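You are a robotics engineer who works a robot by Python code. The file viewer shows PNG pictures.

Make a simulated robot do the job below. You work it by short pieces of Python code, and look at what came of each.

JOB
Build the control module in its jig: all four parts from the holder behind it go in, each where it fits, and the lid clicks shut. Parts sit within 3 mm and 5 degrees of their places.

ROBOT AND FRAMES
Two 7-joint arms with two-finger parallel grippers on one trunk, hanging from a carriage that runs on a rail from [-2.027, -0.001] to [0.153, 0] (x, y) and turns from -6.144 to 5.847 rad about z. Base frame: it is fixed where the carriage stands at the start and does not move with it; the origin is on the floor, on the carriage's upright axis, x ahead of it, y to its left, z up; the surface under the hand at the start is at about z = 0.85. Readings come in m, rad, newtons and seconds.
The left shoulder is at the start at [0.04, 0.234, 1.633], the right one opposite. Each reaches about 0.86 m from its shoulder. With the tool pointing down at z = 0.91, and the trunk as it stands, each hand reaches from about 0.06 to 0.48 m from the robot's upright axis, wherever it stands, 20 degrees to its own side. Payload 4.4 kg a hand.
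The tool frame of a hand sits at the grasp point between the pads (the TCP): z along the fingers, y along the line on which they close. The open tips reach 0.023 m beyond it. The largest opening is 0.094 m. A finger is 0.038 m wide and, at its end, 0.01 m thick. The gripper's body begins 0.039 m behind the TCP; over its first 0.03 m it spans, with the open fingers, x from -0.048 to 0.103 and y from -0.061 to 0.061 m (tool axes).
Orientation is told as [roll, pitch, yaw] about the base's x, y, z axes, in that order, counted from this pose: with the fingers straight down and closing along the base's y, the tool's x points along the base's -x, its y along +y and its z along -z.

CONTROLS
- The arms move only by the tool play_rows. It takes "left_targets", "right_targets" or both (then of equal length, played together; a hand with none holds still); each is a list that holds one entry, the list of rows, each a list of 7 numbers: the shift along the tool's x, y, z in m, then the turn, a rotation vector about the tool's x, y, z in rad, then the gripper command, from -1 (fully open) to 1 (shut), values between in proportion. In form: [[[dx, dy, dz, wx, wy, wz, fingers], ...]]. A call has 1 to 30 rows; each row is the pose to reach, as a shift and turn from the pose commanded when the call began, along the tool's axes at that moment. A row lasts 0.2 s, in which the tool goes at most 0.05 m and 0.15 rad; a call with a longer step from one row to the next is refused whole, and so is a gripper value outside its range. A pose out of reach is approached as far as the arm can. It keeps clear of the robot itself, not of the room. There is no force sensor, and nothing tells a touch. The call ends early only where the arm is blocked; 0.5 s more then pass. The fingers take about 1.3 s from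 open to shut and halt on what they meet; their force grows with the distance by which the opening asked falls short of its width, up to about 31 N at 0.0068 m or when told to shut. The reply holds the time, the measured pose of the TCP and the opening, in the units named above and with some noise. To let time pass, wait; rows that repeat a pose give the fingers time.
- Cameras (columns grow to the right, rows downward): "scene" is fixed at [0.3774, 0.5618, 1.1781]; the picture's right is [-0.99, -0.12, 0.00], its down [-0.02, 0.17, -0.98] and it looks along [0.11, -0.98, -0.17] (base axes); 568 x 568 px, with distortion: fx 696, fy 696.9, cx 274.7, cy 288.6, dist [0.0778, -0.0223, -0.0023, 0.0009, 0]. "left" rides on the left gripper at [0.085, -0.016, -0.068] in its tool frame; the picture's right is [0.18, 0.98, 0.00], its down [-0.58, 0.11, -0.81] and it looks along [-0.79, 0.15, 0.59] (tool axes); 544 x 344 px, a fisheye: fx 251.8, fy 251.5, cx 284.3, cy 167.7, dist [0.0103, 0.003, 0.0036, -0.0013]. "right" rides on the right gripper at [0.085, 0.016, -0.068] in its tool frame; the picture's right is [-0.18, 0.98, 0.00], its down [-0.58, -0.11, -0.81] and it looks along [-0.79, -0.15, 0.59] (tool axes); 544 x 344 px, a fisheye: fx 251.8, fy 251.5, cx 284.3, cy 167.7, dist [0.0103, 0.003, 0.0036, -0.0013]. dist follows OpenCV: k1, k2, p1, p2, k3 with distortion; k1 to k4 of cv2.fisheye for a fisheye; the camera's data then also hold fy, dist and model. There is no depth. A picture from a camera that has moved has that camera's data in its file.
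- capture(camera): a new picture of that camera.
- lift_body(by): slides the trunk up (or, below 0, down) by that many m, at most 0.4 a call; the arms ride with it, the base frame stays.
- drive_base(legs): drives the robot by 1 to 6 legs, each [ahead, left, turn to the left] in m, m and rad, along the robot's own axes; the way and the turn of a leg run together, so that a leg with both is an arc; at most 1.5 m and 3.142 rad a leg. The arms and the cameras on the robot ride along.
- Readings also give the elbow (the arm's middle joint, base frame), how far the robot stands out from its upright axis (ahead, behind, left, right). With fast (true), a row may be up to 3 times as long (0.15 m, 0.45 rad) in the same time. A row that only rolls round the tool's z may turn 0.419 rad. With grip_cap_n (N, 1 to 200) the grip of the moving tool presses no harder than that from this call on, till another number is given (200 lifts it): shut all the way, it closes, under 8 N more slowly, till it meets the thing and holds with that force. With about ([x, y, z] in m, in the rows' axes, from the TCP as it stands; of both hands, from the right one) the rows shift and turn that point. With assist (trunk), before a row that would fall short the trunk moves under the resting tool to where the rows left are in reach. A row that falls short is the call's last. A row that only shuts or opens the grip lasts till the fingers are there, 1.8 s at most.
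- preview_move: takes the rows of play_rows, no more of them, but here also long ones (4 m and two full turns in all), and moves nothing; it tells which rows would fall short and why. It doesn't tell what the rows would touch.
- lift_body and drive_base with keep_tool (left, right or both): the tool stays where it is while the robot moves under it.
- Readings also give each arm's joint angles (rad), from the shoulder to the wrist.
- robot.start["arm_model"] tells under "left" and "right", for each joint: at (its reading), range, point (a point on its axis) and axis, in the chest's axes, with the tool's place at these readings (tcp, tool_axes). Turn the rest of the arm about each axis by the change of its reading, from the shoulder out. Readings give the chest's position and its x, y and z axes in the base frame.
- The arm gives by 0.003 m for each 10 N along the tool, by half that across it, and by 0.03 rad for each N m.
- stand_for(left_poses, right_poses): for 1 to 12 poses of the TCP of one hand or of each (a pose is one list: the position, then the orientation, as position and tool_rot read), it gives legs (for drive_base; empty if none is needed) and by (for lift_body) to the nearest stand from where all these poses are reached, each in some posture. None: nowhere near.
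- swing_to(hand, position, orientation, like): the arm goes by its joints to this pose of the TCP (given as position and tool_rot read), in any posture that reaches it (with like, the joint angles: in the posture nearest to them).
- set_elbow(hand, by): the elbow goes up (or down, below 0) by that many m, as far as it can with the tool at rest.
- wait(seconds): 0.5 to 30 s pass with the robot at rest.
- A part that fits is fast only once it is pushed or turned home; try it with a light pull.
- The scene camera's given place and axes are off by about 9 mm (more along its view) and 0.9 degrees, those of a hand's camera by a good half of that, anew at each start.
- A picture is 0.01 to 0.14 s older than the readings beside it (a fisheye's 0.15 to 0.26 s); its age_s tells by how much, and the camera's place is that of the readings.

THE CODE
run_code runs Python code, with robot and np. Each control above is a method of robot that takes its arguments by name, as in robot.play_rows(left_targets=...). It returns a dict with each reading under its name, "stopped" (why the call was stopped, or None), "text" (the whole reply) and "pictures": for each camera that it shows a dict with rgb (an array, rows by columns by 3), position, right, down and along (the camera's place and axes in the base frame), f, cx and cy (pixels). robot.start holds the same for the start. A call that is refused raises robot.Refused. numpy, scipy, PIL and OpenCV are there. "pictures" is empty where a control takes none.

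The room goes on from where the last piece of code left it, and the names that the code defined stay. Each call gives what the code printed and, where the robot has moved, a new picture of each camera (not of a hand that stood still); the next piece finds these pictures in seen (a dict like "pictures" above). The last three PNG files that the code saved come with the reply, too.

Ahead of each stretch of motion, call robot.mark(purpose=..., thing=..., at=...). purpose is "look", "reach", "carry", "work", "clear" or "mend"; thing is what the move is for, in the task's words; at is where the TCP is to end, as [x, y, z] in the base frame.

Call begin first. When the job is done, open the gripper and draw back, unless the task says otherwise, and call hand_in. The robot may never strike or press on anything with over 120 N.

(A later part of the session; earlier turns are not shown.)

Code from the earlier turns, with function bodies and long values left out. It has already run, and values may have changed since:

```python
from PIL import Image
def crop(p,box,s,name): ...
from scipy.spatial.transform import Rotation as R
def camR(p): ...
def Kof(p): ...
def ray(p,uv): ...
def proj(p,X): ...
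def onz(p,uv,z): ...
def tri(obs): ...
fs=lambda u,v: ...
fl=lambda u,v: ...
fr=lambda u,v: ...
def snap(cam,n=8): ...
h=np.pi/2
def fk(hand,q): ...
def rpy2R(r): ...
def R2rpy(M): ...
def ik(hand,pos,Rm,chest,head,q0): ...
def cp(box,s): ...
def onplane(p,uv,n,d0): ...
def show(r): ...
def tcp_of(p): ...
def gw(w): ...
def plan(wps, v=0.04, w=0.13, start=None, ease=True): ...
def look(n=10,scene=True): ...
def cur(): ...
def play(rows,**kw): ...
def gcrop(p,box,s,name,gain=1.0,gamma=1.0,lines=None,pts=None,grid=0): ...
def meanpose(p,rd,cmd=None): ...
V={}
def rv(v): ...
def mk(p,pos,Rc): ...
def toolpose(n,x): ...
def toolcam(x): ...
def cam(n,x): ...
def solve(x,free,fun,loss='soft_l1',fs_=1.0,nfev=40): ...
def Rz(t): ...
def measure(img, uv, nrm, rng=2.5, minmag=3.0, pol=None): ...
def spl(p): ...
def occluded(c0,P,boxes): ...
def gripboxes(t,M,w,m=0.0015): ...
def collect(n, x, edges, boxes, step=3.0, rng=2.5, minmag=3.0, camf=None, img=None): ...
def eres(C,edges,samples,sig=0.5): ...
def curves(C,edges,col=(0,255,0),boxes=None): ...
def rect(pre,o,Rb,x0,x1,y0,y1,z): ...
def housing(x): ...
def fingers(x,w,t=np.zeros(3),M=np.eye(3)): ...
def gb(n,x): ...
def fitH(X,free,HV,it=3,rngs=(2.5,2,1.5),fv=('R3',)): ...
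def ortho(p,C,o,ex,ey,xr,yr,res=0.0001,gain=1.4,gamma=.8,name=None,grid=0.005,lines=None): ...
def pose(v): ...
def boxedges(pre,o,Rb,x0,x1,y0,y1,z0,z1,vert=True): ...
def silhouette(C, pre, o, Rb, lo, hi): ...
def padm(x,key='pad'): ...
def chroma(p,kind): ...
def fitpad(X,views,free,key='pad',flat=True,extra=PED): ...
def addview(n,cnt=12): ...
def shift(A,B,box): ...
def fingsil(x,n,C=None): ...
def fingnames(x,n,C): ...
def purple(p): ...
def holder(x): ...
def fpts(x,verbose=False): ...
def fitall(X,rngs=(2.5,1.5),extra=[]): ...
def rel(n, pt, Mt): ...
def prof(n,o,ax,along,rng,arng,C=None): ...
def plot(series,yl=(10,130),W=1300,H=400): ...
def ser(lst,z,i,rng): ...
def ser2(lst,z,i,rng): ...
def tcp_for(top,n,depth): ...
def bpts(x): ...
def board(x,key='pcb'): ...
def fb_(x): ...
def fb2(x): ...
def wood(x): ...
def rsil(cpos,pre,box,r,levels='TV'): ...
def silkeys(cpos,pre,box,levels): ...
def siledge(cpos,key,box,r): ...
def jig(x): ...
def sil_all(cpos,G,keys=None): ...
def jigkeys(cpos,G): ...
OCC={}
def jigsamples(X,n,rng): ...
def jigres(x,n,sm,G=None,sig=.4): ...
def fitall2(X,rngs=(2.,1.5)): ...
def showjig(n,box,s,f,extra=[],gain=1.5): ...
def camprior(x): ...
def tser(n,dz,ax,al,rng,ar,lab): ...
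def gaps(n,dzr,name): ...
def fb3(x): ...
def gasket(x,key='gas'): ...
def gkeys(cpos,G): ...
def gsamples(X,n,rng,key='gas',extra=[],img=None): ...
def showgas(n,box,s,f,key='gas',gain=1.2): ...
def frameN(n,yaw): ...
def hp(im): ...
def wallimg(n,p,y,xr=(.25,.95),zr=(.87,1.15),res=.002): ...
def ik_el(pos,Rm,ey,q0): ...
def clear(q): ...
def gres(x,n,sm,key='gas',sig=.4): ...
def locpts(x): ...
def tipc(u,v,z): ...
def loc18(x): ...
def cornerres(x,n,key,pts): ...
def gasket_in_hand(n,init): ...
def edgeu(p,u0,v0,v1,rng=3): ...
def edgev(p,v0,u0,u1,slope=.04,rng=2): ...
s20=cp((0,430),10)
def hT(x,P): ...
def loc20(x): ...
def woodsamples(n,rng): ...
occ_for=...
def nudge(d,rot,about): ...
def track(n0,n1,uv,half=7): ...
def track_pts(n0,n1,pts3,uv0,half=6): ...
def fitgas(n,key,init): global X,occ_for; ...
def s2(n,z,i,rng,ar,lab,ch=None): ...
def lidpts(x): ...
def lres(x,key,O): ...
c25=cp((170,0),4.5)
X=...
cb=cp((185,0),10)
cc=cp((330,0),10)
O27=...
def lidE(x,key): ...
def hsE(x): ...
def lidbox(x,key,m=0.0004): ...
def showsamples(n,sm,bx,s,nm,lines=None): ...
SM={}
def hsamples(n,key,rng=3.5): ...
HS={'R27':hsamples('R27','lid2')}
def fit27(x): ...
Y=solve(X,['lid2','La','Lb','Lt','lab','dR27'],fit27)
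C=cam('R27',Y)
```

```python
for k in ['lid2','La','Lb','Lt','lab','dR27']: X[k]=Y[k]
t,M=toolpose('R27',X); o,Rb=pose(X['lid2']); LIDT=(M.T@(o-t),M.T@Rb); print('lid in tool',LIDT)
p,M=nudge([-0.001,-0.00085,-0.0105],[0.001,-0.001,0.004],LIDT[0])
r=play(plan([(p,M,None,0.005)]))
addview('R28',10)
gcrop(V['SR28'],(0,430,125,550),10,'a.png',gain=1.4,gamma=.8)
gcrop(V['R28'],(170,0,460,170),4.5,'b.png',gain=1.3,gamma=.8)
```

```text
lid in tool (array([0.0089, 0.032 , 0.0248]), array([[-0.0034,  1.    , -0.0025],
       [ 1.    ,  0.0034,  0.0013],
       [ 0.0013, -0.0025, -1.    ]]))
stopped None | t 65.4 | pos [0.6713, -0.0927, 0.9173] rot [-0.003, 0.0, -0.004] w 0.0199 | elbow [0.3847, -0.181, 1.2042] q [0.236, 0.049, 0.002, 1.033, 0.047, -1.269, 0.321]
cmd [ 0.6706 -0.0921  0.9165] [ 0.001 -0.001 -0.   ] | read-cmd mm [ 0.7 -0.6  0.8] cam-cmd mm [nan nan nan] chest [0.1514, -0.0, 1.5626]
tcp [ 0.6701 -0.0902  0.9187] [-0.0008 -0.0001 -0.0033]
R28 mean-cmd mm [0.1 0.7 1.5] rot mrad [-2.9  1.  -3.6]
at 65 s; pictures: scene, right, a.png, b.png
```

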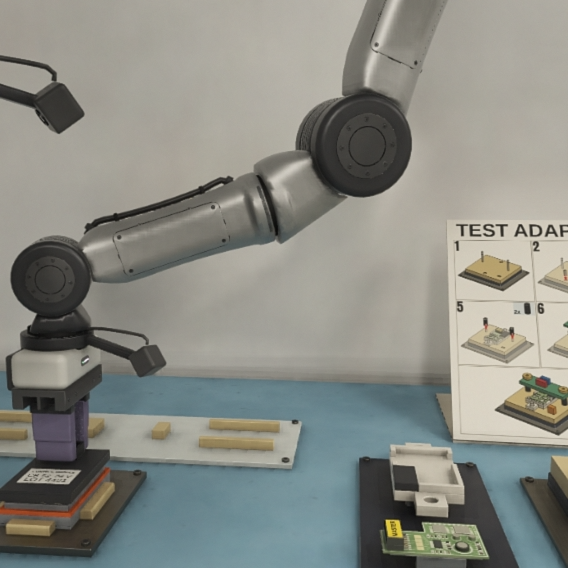

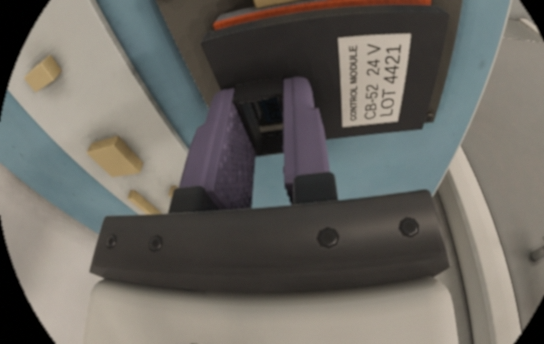

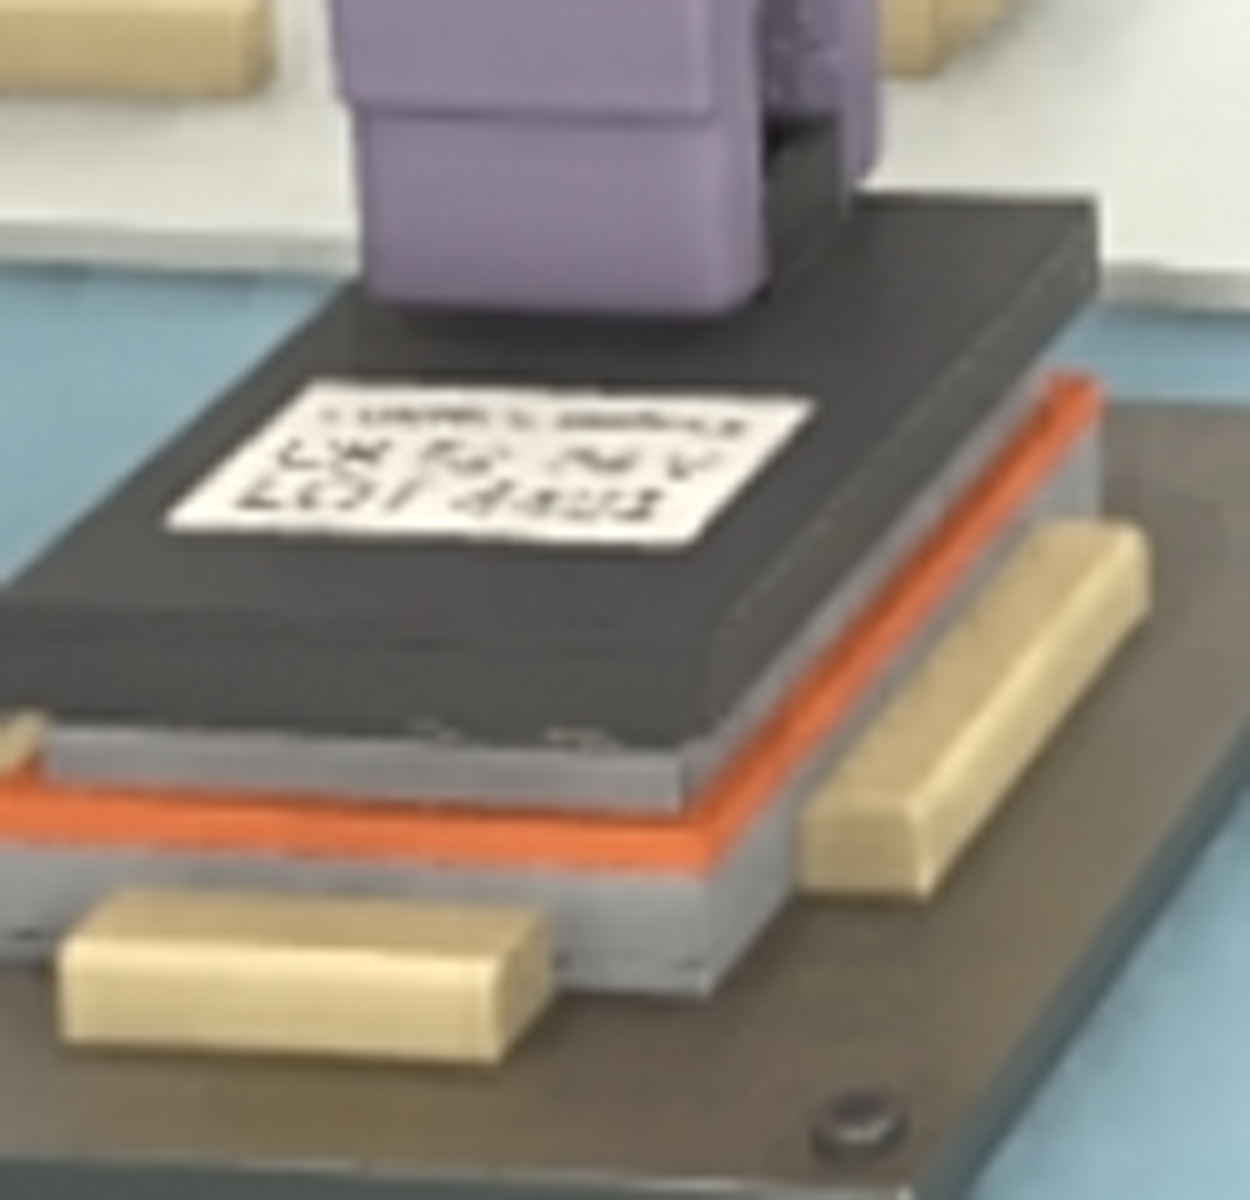

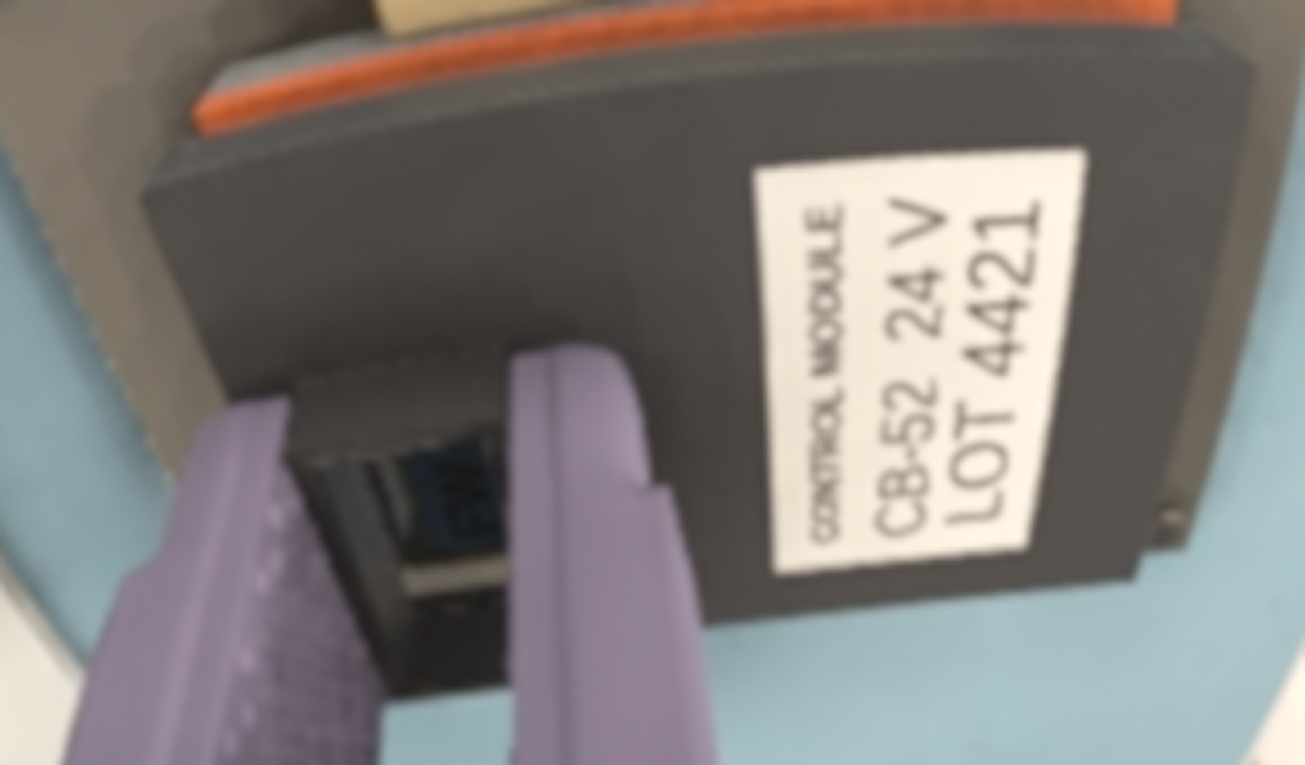

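```python
X['lt']=np.r_[LIDT[0],0,0,0]
def lidpose(x,n):
    m=V[n].get('hand',n); t,M=toolpose(m,x); return t+M@x['lt'][:3], M@rv(x['lt'][3:])@LIDT[1]
def lidE2(x,n):
    o,Rb=lidpose(x,n); P={k:o+Rb@np.array(v) for k,v in lidpts(x).items()}
    return {a+'_'+b:(P[a],P[b]) for a,b in [('mm','pm'),('pm','pp'),('pp','mp'),('mp','mm'),('bmp','bpp'),('bpp','bpm'),('mp','bmp'),('pp','bpp'),('l1','l2'),('l2','l3'),('l3','l4'),('l4','l1')]}
def lidbox2(x,n,m):
    o,Rb=lidpose(x,n); return (o,Rb,np.array([-x['La']+m,-x['Lb']+m,-x['Lt']+m]),np.array([x['La']-m,x['Lb']-m,-m]))
def lsamples(n,keys=None,rng=2.0):
    E=lidE2(X,n)
    keys=keys or (['mm_pm','pm_pp','mp_mm','bmp_bpp','l1_l2','l2_l3','l3_l4','l4_l1'] if n[0]=='R' else ['mm_pm','mp_mm','bmp_bpp','mp_bmp','l1_l2','l2_l3','l3_l4','l4_l1'])
    return collect(n,X,{k:E[k] for k in keys},occ_for(n,X),step=2.,rng=rng,minmag=3.)
def hsE(x):
    o=np.array([x['hx']+x['hs'][0],x['hy']+x['hs'][1],0]); Rb=Rz(x['hyaw']+x['hs'][2])
    og=o+[x['go'][0],x['go'][1],0]
    E=rect('rim',o,Rb,-x['wx'],x['wx'],-x['wy'],x['wy'],x['zr']); E.update(rect('wb',o,Rb,-x['wx'],x['wx'],-x['wy'],x['wy'],0.8728)); E.update(rect('gt',og,Rb,-.0342,.0342,-.0502,.0502,0.8728)); E.update(rect('gb',og,Rb,-.0342,.0342,-.0502,.0502,0.870))
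    E.update(rect('sb',o,Rb,-x['bx'],x['bx'],-x['by'],x['by'],x['zp']))
    for nm,sx,sy in[('vmm',-1,-1),('vmp',-1,1)]: E[nm]=(o+Rb@[sx*x['bx'],sy*x['by'],x['zp']],o+Rb@[sx*x['bx'],sy*x['by'],x['zs']])
    E.update(rect('plate',np.array([x['hx'],x['hy'],0]),Rz(x['hyaw']),-x['px'],x['px'],-x['py'],x['py'],x['zp']))
    return E
X['go']=np.zeros(2)
X['dR28']=X['dR27'].copy()
SM['SR28']=lsamples('SR28',['l1_l2','l2_l3','l3_l4','l4_l1'],3.0)
Y=solve(X,['dR28'],lambda x:np.r_[eres(cam('SR28',x),lidE2(x,'SR28'),SM['SR28'],.3),(x['dR28']-X['dR27'])/[.001,.0005,.001,.002,.002,.002]]); X['dR28']=Y['dR28']
print(X['dR28']*1000, lidpose(X,'R28')[0])
for n in['R28','SR28']: SM[n]=lsamples(n)
SM['R27']=[q for q in SM['R27'] if q[0]!='pp_mp']
C=cam('R28',X); L=curves(C,hsE(X),(255,255,0),[lidbox2(X,'R28',0)])+curves(C,lidE2(X,'R28'))
gcrop(V['R28'],(185,0,315,80),10,'b.png',gain=1.5,gamma=.8,lines=L)
gcrop(V['R28'],(360,0,470,130),10,'c.png',gain=1.3,gamma=.8,lines=L)
C=cam('SR28',X); L=curves(C,hsE(X),(255,255,0),[lidbox2(X,'R28',0)])+curves(C,lidE2(X,'R28'))
gcrop(V['SR28'],(0,430,125,550),10,'a.png',gain=1.4,gamma=.8,lines=L)
```

```text
[-0.0256 -1.0621  0.015   1.622  -0.6446 -1.1983] [ 0.6619 -0.0605  0.8932]
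at 65 s; pictures: b.png, c.png, a.png
```

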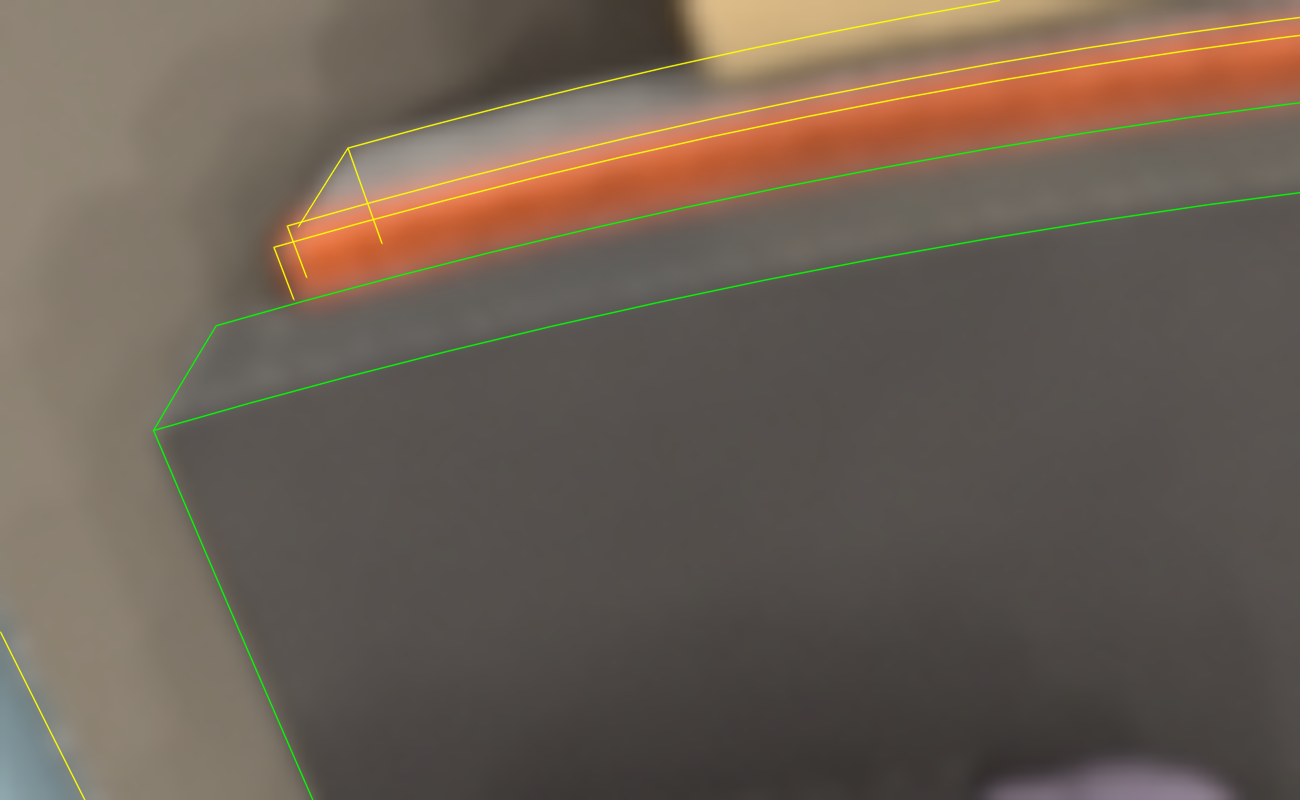

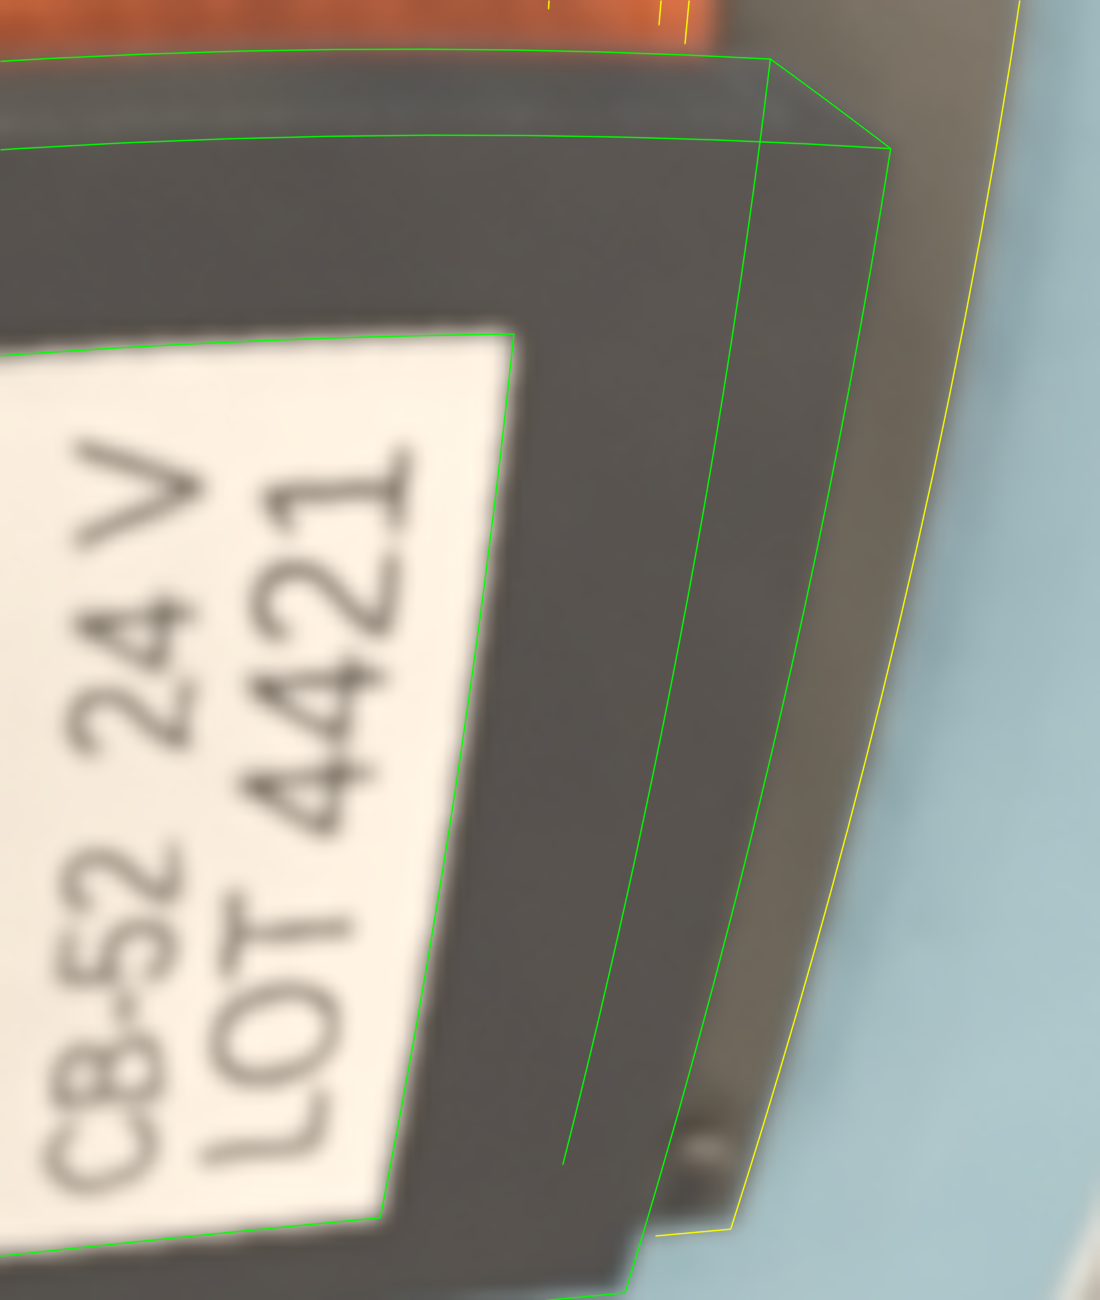

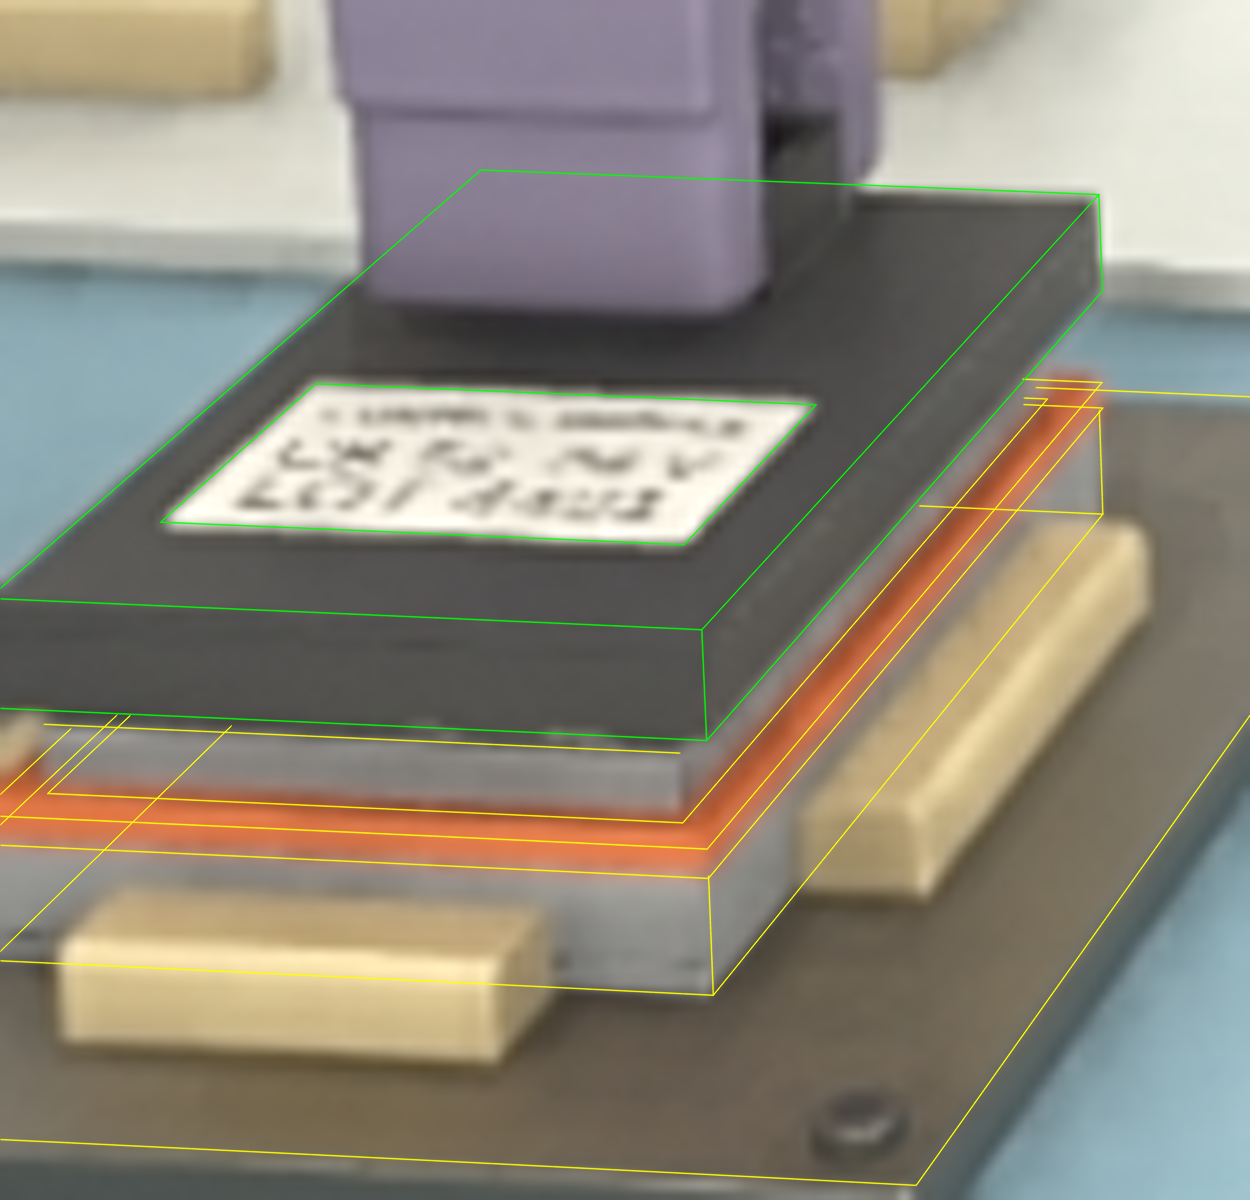

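```python
def hsamples(n,keys,rng=2.5):
    Bx=occ_for(n,X)+[lidbox2(X,n,-0.0012)]+[(o,Rb,np.array(lo)-.0005,np.array(hi)+.0005) for k,((o,Rb,lo,hi),_,_) in jig(X).items() if k in 'ABCD']
    E=hsE(X)
    return collect(n,X,{k:E[k] for k in keys},Bx,step=2.,rng=rng,minmag=3.)
HS['R28']=hsamples('R28',['plate-y','plate+y','sb-x'],2.0); HS['R27']=hsamples('R27',['plate-y','plate+y','sb-x'],2.0)
OCC['R28']=[lidbox2(X,'R28',-0.001)]
WS={'R28':[q for q in woodsamples('R28',2.5) if q[0][0]!='plate']}
OCC['R28']=[]
print([(q[0],len(q[1])) for q in HS['R28']],[(q[0],len(q[1])) for q in WS['R28']])
def fitL(x,ns=('R27','R28')):
    r=[]
    for n in ns:
        r+=[eres(cam(m,x),lidE2(x,m),SM[m],.3) for m in [n,'S'+n]]
        r.append(eres(cam(n,x),hsE(x),HS[n],.4))
        if n in WS: r.append(jigres(x,n,WS[n]))
        r.append(x['d'+n]/[.0015,.0015,.001,.004,.004,.004])
    return np.concatenate(r)
fr_=['lt','La','Lb','Lt','lab','dR27','dR28']
Y=solve(X,fr_,fitL)
for k in fr_: print(k,np.round(np.array(Y[k])*1000,2),Y['_sd'][k].round(2))
def lidrep(x,n):
    o,Rb=lidpose(x,n); hc=np.array([x['hx']+x['hs'][0],x['hy']+x['hs'][1],0]); e=R.from_matrix(Rb@Rz(h+x['hyaw']+x['hs'][2]).T).as_rotvec()
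    print(n,'lid-housing mm',((o-hc)*1000).round(2),'rot mrad',(e*1000).round(1)); return o-hc,e
for n in['R27','R28']: lidrep(Y,n)
# luminance profiles over the gasket's ends
for n in['R27','R28']:
  for sgn in(-1,1):
    o=np.array([0.6628,-0.0598,0.8732])
    s,pr=prof(n,o,(0,sgn,0),(1,0,0),(0.046,0.055),(-0.0335,-0.0315) if n=='R28' or sgn<0 else (-0.030,-0.0285),C=cam(n,Y))
    yl=pr@[.299,.587,.114]; g=np.gradient(yl); ch=np.gradient(pr[:,0]-pr[:,2]); print(n,sgn,'luma edge',s[np.argmin(g)].round(2),'chroma edge',s[np.argmin(ch)].round(2))
```

```text
[('plate-y', 50), ('plate+y', 67), ('sb-x', 16)] [(('B', 0, -1, 1), 1), (('B', 1, 1, 1), 9)]
lt [ 8.51 32.04 25.1  -0.34  4.72 -1.79] [0.14 0.09 0.15 3.19 3.55 1.51]
La 49.89 [0.1]
Lb 33.54 [0.1]
Lt 10.7 [0.17]
lab [  2.83  33.49 -25.69  24.96] [0.1  0.09 0.1  0.13]
dR27 [-0.18 -1.52 -0.55  3.7  -0.98 -4.84] [0.18 0.38 0.24 3.44 2.54 2.63]
dR28 [ 0.19 -1.94 -0.3   7.48 -0.08 -0.7 ] [0.16 0.37 0.23 3.59 2.51 2.02]
R27 lid-housing mm [  1.33   0.44 902.78] rot mrad [ 1.1  7.2 -5.5]
R28 lid-housing mm [ -0.31  -1.38 892.78] rot mrad [ 4.6  7.1 -1.9]
R27 -1 luma edge 50.1 chroma edge 50.1
R27 1 luma edge 51.0 chroma edge 51.0
R28 -1 luma edge 50.2 chroma edge 50.2
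R28 1 luma edge 50.9 chroma edge 50.9
at 65 s; pictures: none, as the robot has not moved
```

```python
n='R27'; ser=[]
for sgn in(-1,1):
    o=np.array([0.6628,-0.0598,0.8795])
    s,pr=prof(n,o,(0,sgn,0),(1,0,0),(0.041,0.053),(-0.0295,-0.0280),C=cam(n,Y))
    yl=pr@[.299,.587,.114]; ch=pr[:,0]-pr[:,2]
    print(sgn,'chroma rise at',s[np.argmax(np.gradient(ch))].round(2)); print(np.c_[s,yl,ch][::5].round(1).T)
a=ortho(V[n],cam(n,Y),(0.6628,-0.0598,0.8795),(0,1,0),(-1,0,0),(-0.056,-0.036),(0.022,0.040),res=0.00003,gain=1.5,grid=0.002)
b=ortho(V[n],cam(n,Y),(0.6628,-0.0598,0.8795),(0,1,0),(-1,0,0),(0.036,0.056),(0.022,0.040),res=0.00003,gain=1.5,grid=0.002)
Image.fromarray(np.hstack([a,b])).save('a.png')
```

```text
-1 chroma rise at 46.0
[[41.  41.5 42.  42.5 43.  43.5 44.  44.5 45.  45.5 46.  46.5 47.  47.5 48.  48.5 49.  49.5 50.  50.5 51.  51.5 52.  52.5]
 [70.9 71.7 72.3 72.6 72.7 73.7 74.5 74.4 70.7 65.9 63.7 63.9 62.9 59.3 53.8 49.3 48.3 50.  52.5 55.  56.8 57.9 59.2 59.7]
 [ 7.   7.2  7.1  7.3  7.4  7.5  7.7  8.5 11.4 18.3 28.6 38.1 41.3 37.1 27.6 17.6 11.   8.8  8.8  8.9  9.   9.   9.3  9.4]]
1 chroma rise at 45.7
[[41.  41.5 42.  42.5 43.  43.5 44.  44.5 45.  45.5 46.  46.5 47.  47.5 48.  48.5 49.  49.5 50.  50.5 51.  51.5 52.  52.5]
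 [82.8 82.  76.2 63.3 52.6 59.9 76.  85.6 87.9 87.4 86.1 84.6 82.6 77.1 66.  55.1 52.  53.5 55.1 56.7 58.7 60.2 60.8 60.9]
 [ 9.9  9.8  9.1  8.6  8.6  9.3 11.2 15.7 25.9 43.1 63.3 78.8 82.5 73.1 54.5 34.5 20.4 13.6 11.8 11.5 11.9 12.2 12.3 12.5]]
at 65 s; pictures: a.png
```

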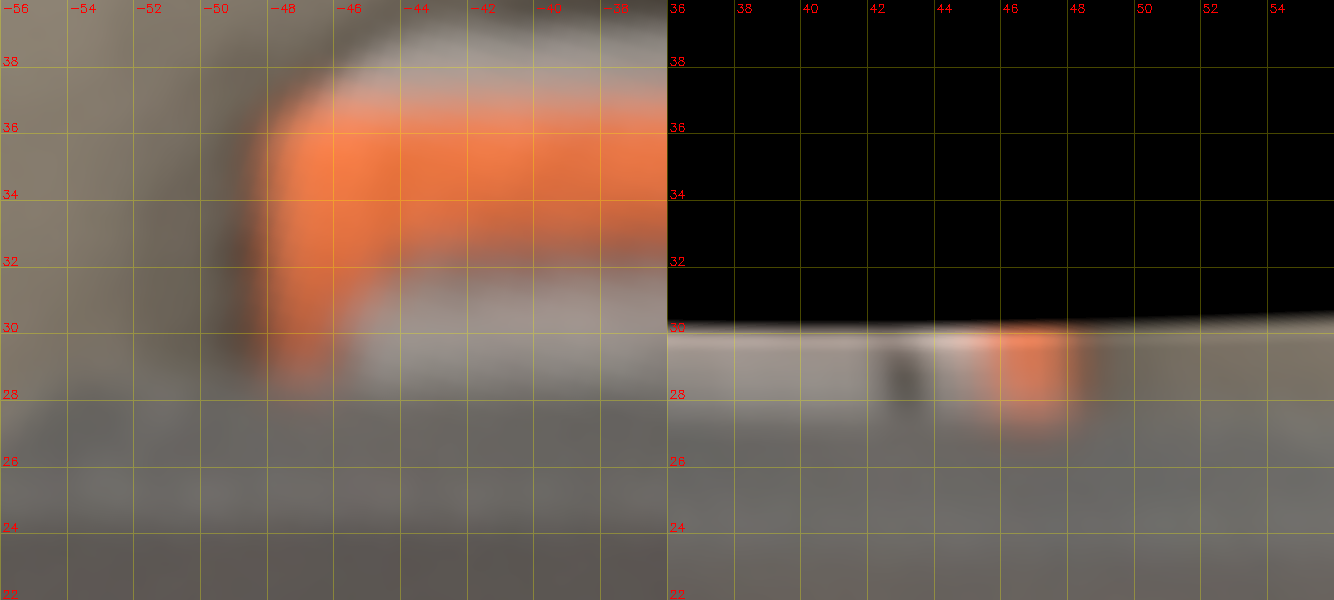

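```python
for k in fr_: X[k]=Y[k]
p,M=nudge([0.0004,0.0011,-0.0014],[-0.002,-0.003,0.001],X['lt'][:3])
r=play(plan([(p,M,None,0.005)]))
def measL(n,prev):
    X['d'+n]=X['d'+prev].copy()
    for it in range(2):
        SM['S'+n]=lsamples('S'+n,['l1_l2','l2_l3','l3_l4','l4_l1'],3.0) if it==0 else lsamples('S'+n)
        SM[n]=lsamples(n); HS[n]=hsamples(n,['plate-y','plate+y','sb-x'],3.0 if it==0 else 2.0)
        OCC[n]=[lidbox2(X,n,-0.001)]; WS[n]=[q for q in woodsamples(n,2.5) if q[0][0]!='plate']; OCC[n]=[]
        Y=solve(X,['d'+n],lambda x:fitL(x,(n,))); X['d'+n]=Y['d'+n]
    print('d',(X['d'+n]*1000).round(2),Y['_sd']['d'+n].round(2)); 
    C=cam(n,X)
    for sgn in(-1,1):
        s,pr=prof(n,np.array([0.6628,-0.0598,0.8732]),(0,sgn,0),(1,0,0),(0.046,0.055),(-0.0338,-0.0325),C=C); print('gasket end',sgn,s[np.argmin(np.gradient(pr[:,0]-pr[:,2]))].round(2))
    return lidrep(X,n)
addview('R29',10); measL('R29','R28')
gcrop(V['SR29'],(0,430,125,550),10,'a.png',gain=1.4,gamma=.8)
gcrop(V['R29'],(170,0,460,170),4.5,'b.png',gain=1.3,gamma=.8)
```

```text
stopped None | t 66.0 | pos [0.6718, -0.0914, 0.9144] rot [-0.003, 0.0, -0.004] w 0.0199 | elbow [0.3845, -0.1814, 1.2088] q [0.243, 0.047, 0.002, 1.016, 0.045, -1.258, 0.321]
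cmd [ 0.671  -0.091   0.9152] [-0.001 -0.004  0.001] | read-cmd mm [ 0.8 -0.4 -0.8] cam-cmd mm [nan nan nan] chest [0.1514, 0.0001, 1.5626]
tcp [ 0.671  -0.0901  0.916 ] [-0.0023  0.0001 -0.0045]
R29 mean-cmd mm [0.5 0.2 0. ] rot mrad [-1.6  4.  -5.3]
d [-0.03 -1.76  0.12  5.99  2.17 -0.55] [0.14 0.24 0.18 2.41 2.37 2.01]
gasket end -1 49.7
gasket end 1 50.8
R29 lid-housing mm [  0.16  -0.56 890.35] rot mrad [ 2.4  9.4 -2.4]
at 66 s; pictures: scene, a.png, b.png
```

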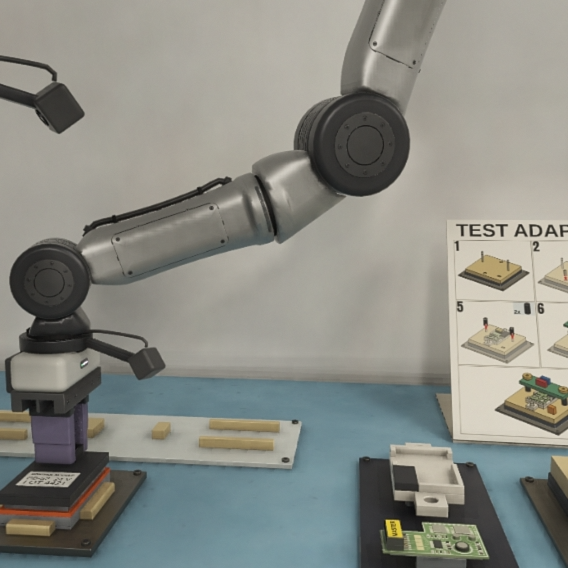

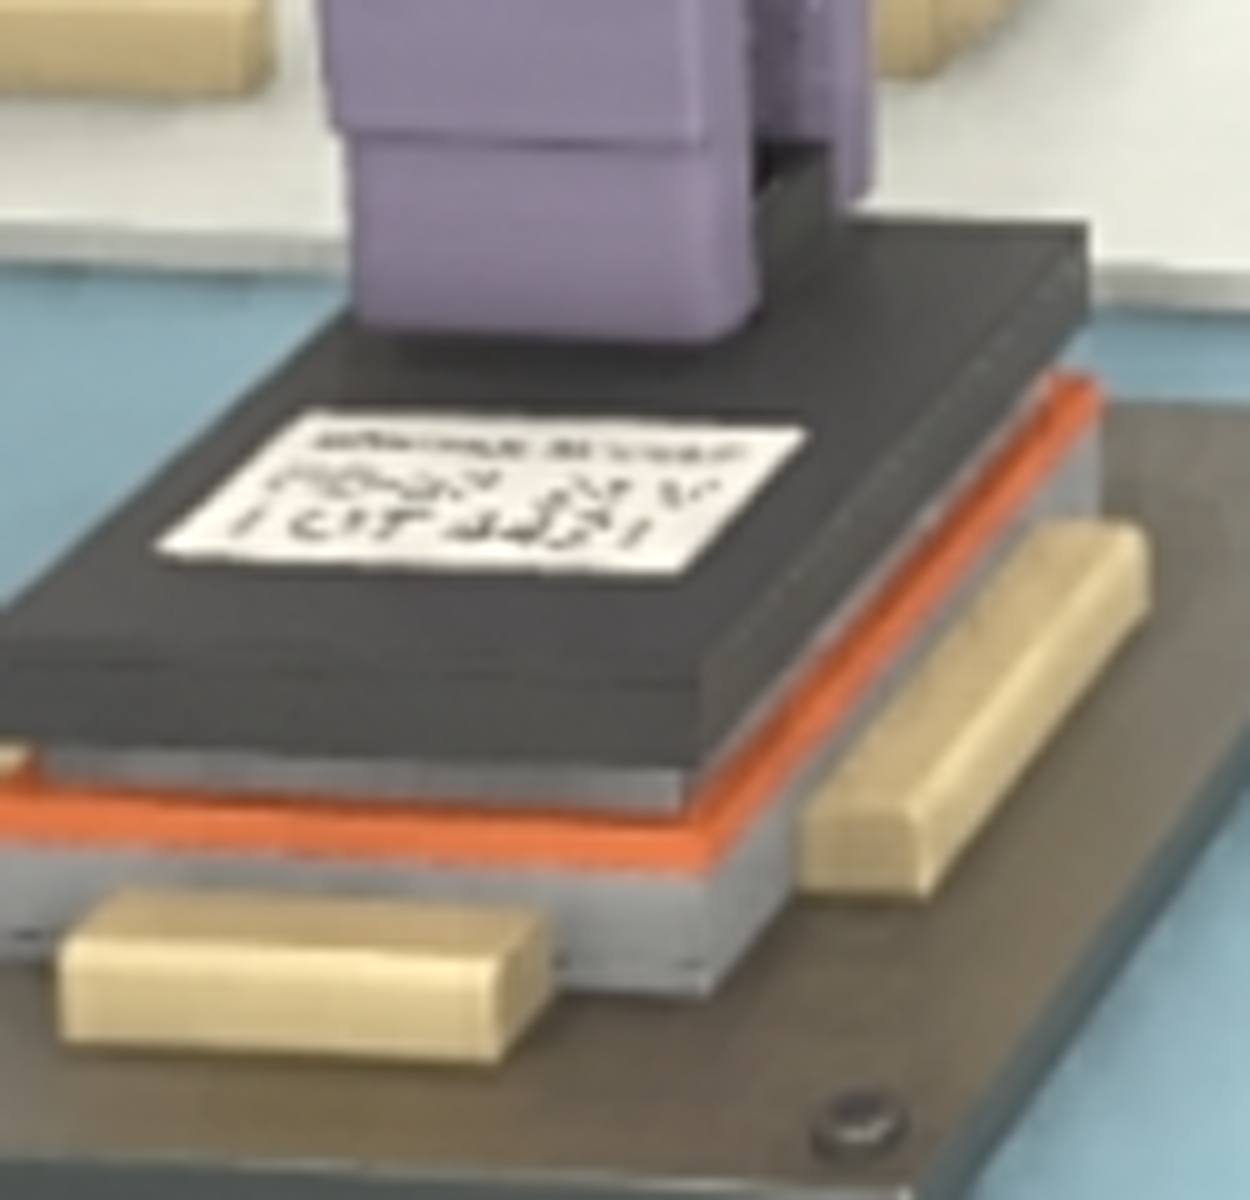

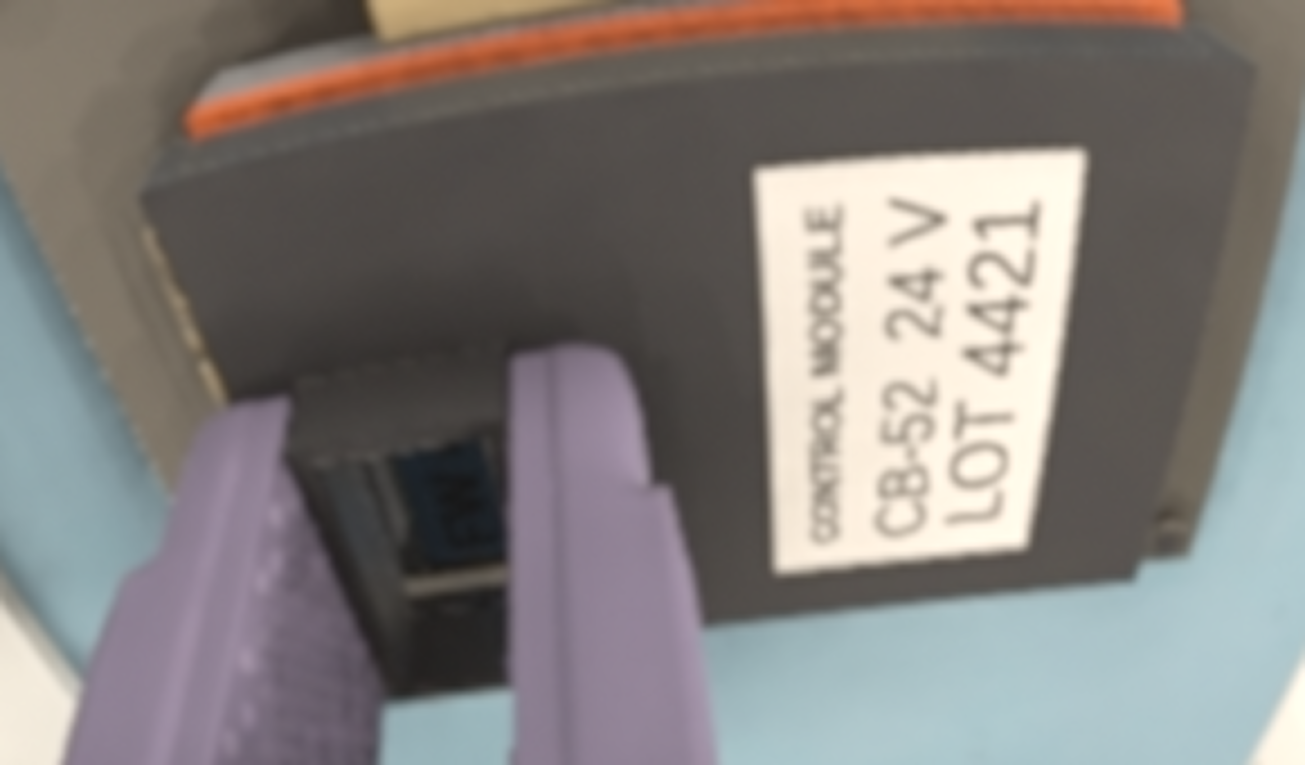

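```python
p0,M0=cur()
rows=plan([(p0+[0,0.0005,0],M0,None,0.0005),(p0+[0,0.0005,-0.007],M0,None,0.002)],ease=False); print(np.round(np.array(rows)[:,:3]*1000,2))
r=play(rows)
addview('R30',10); measL('R30','R29')
print('lid in hand shift',shift(V['R29'],V['R30'],(330,25,420,135)))
gcrop(V['SR30'],(0,430,125,550),10,'a.png',gain=1.4,gamma=.8)
gcrop(V['R30'],(170,0,460,170),4.5,'b.png',gain=1.3,gamma=.8)
```

```text
[[-0.    0.45 -0.  ]
 [ 0.01  0.5   1.6 ]
 [ 0.01  0.5   3.4 ]
 [ 0.02  0.51  5.2 ]
 [ 0.03  0.51  7.  ]]
stopped None | t 67.2 | pos [0.672, -0.0901, 0.9105] rot [0.001, 0.0, 0.008] w 0.0199 | elbow [0.3894, -0.1837, 1.2092] q [0.248, 0.047, 0.0, 0.991, 0.051, -1.237, 0.312]
cmd [ 0.671  -0.0905  0.9082] [-0.001 -0.004  0.001] | read-cmd mm [1.  0.4 2.3] cam-cmd mm [nan nan nan] chest [0.1514, -0.0001, 1.5628]
tcp [ 0.6713 -0.0895  0.9126] [ 0.0018 -0.0022  0.0054]
R30 mean-cmd mm [0.7 0.7 3.4] rot mrad [2.4 2.9 5.7]
d [-0.11 -2.   -0.69  7.42 -1.72 -1.73] [0.14 0.2  0.16 2.19 2.42 1.92]
gasket end -1 49.8
gasket end 1 51.0
R30 lid-housing mm [  0.15   0.21 885.99] rot mrad [7.8 4.3 7.4]
lid in hand shift (0.9994, array([0.  , 0.05], dtype=float32))
at 67 s; pictures: scene, right, a.png, b.png
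```

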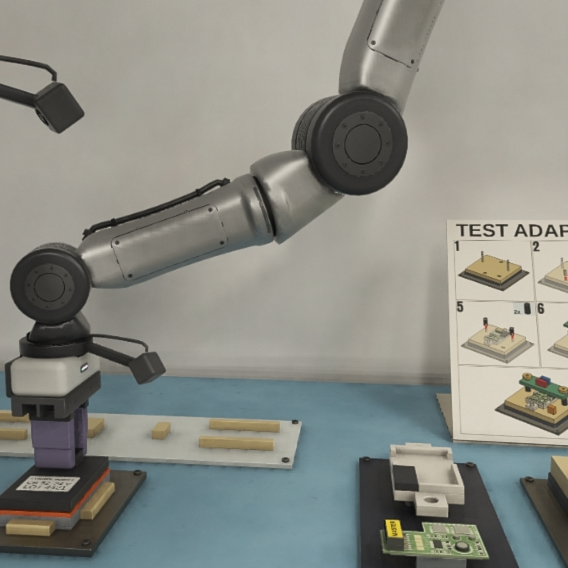

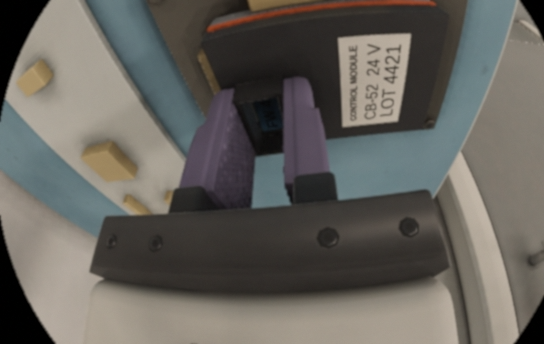

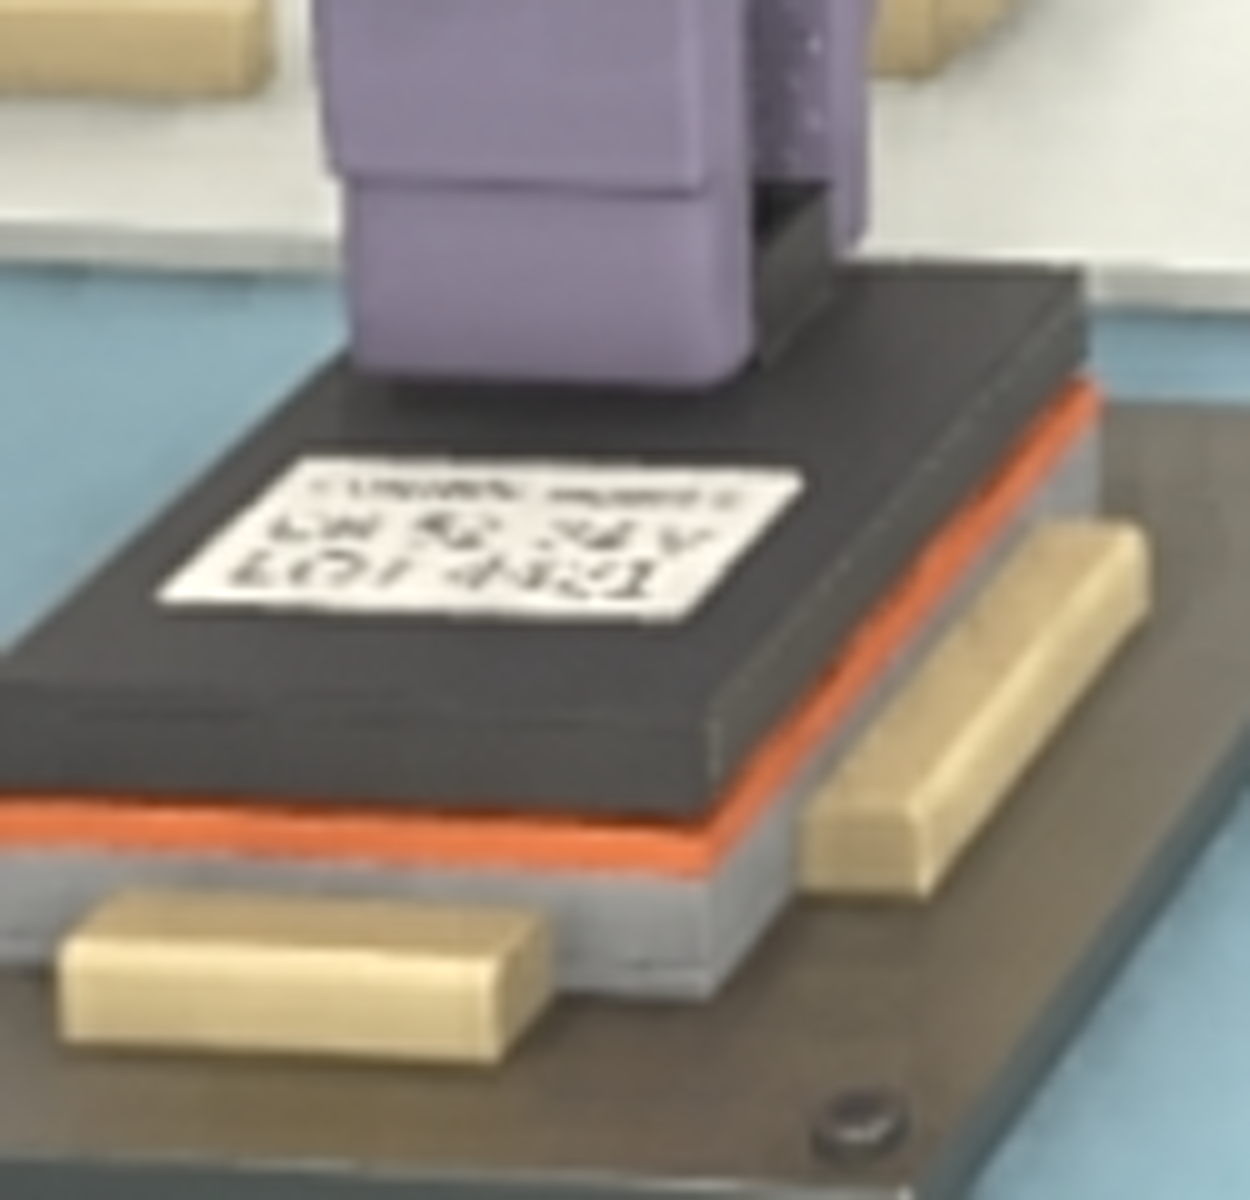

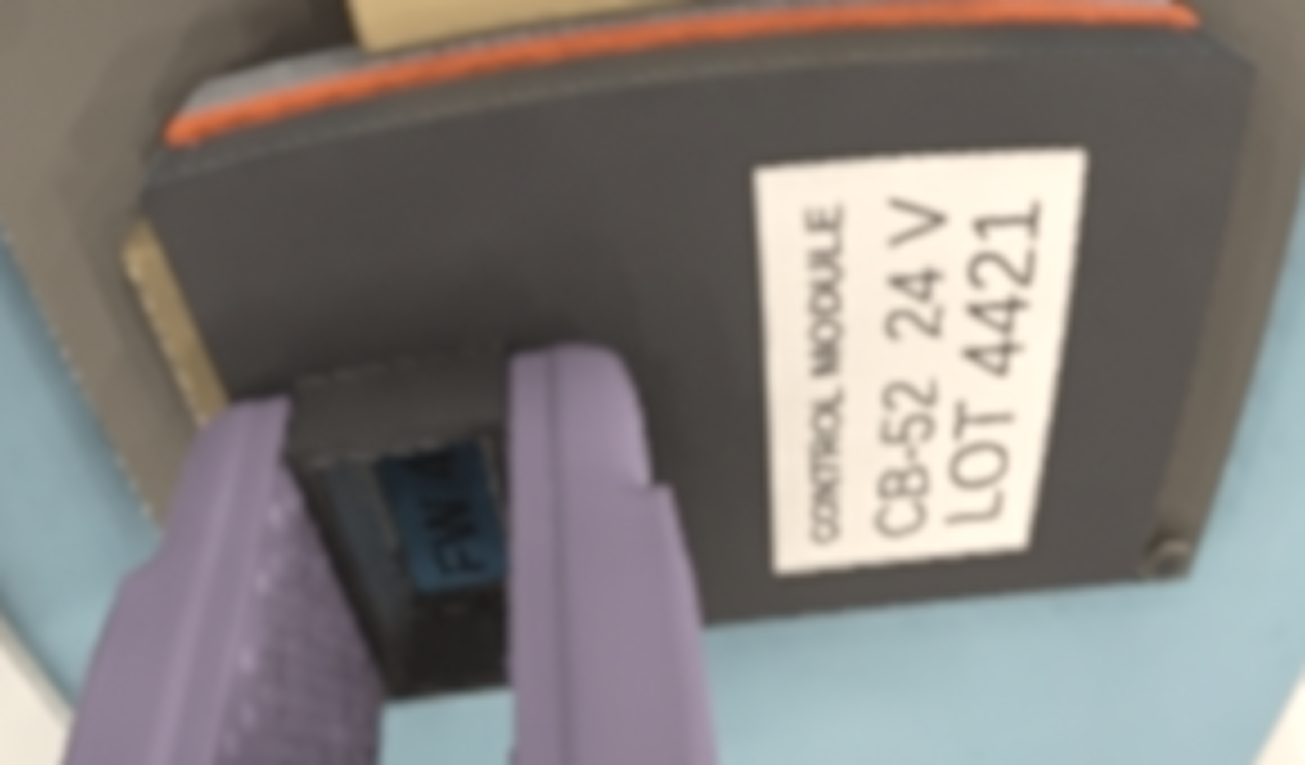

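```python
robot.mark(purpose="work",thing="lid",at=[0.6715,-0.0905,0.908])
p,M=nudge([0,0,-0.006],[-0.012,0,-0.003],X['lt'][:3]+[0,0,0.008])
rows=plan([(p,M,None,0.002)],ease=False); print(np.round(np.array(rows)[:,:6]*1000,2))
r=play(rows)
addview('R31',10); measL('R31','R30')
print('lid in hand shift',shift(V['R29'],V['R31'],(330,25,420,135)))
gcrop(V['SR31'],(0,430,125,550),10,'a.png',gain=1.4,gamma=.8)
gcrop(V['R31'],(170,0,460,170),4.5,'b.png',gain=1.3,gamma=.8)
```

```text
[[ 0.04  0.13  1.87  4.    0.01  0.98]
 [ 0.08  0.25  3.74  8.01  0.01  1.97]
 [ 0.12  0.38  5.62 12.01  0.02  2.95]]
stopped None | t 68.1 | pos [0.6721, -0.0918, 0.9088] rot [-0.01, -0.004, 0.002] w 0.0199 | elbow [0.3855, -0.1804, 1.2117] q [0.253, 0.045, -0.003, 0.979, 0.038, -1.232, 0.323]
cmd [ 0.6709 -0.0901  0.9025] [-0.013  -0.004  -0.0019] | read-cmd mm [ 1.2 -1.7  6.3] cam-cmd mm [nan nan nan] chest [0.1514, -0.0004, 1.5629]
tcp [ 0.6719 -0.0902  0.9097] [-0.0099 -0.004   0.0022]
R31 mean-cmd mm [ 1.1 -0.9  6.7] rot mrad [ 3.1 -0.   4. ]
d [-0.3  -1.67  0.24 18.34 -2.07 -4.24] [0.14 0.21 0.17 2.33 2.58 2.09]
gasket end -1 49.8
gasket end 1 50.6
R31 lid-housing mm [  0.61  -0.59 884.61] rot mrad [7.4 1.1 0.2]
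lid in hand shift (0.9954, array([0.47, 0.71], dtype=float32))
at 68 s; pictures: scene, a.png, b.png
```

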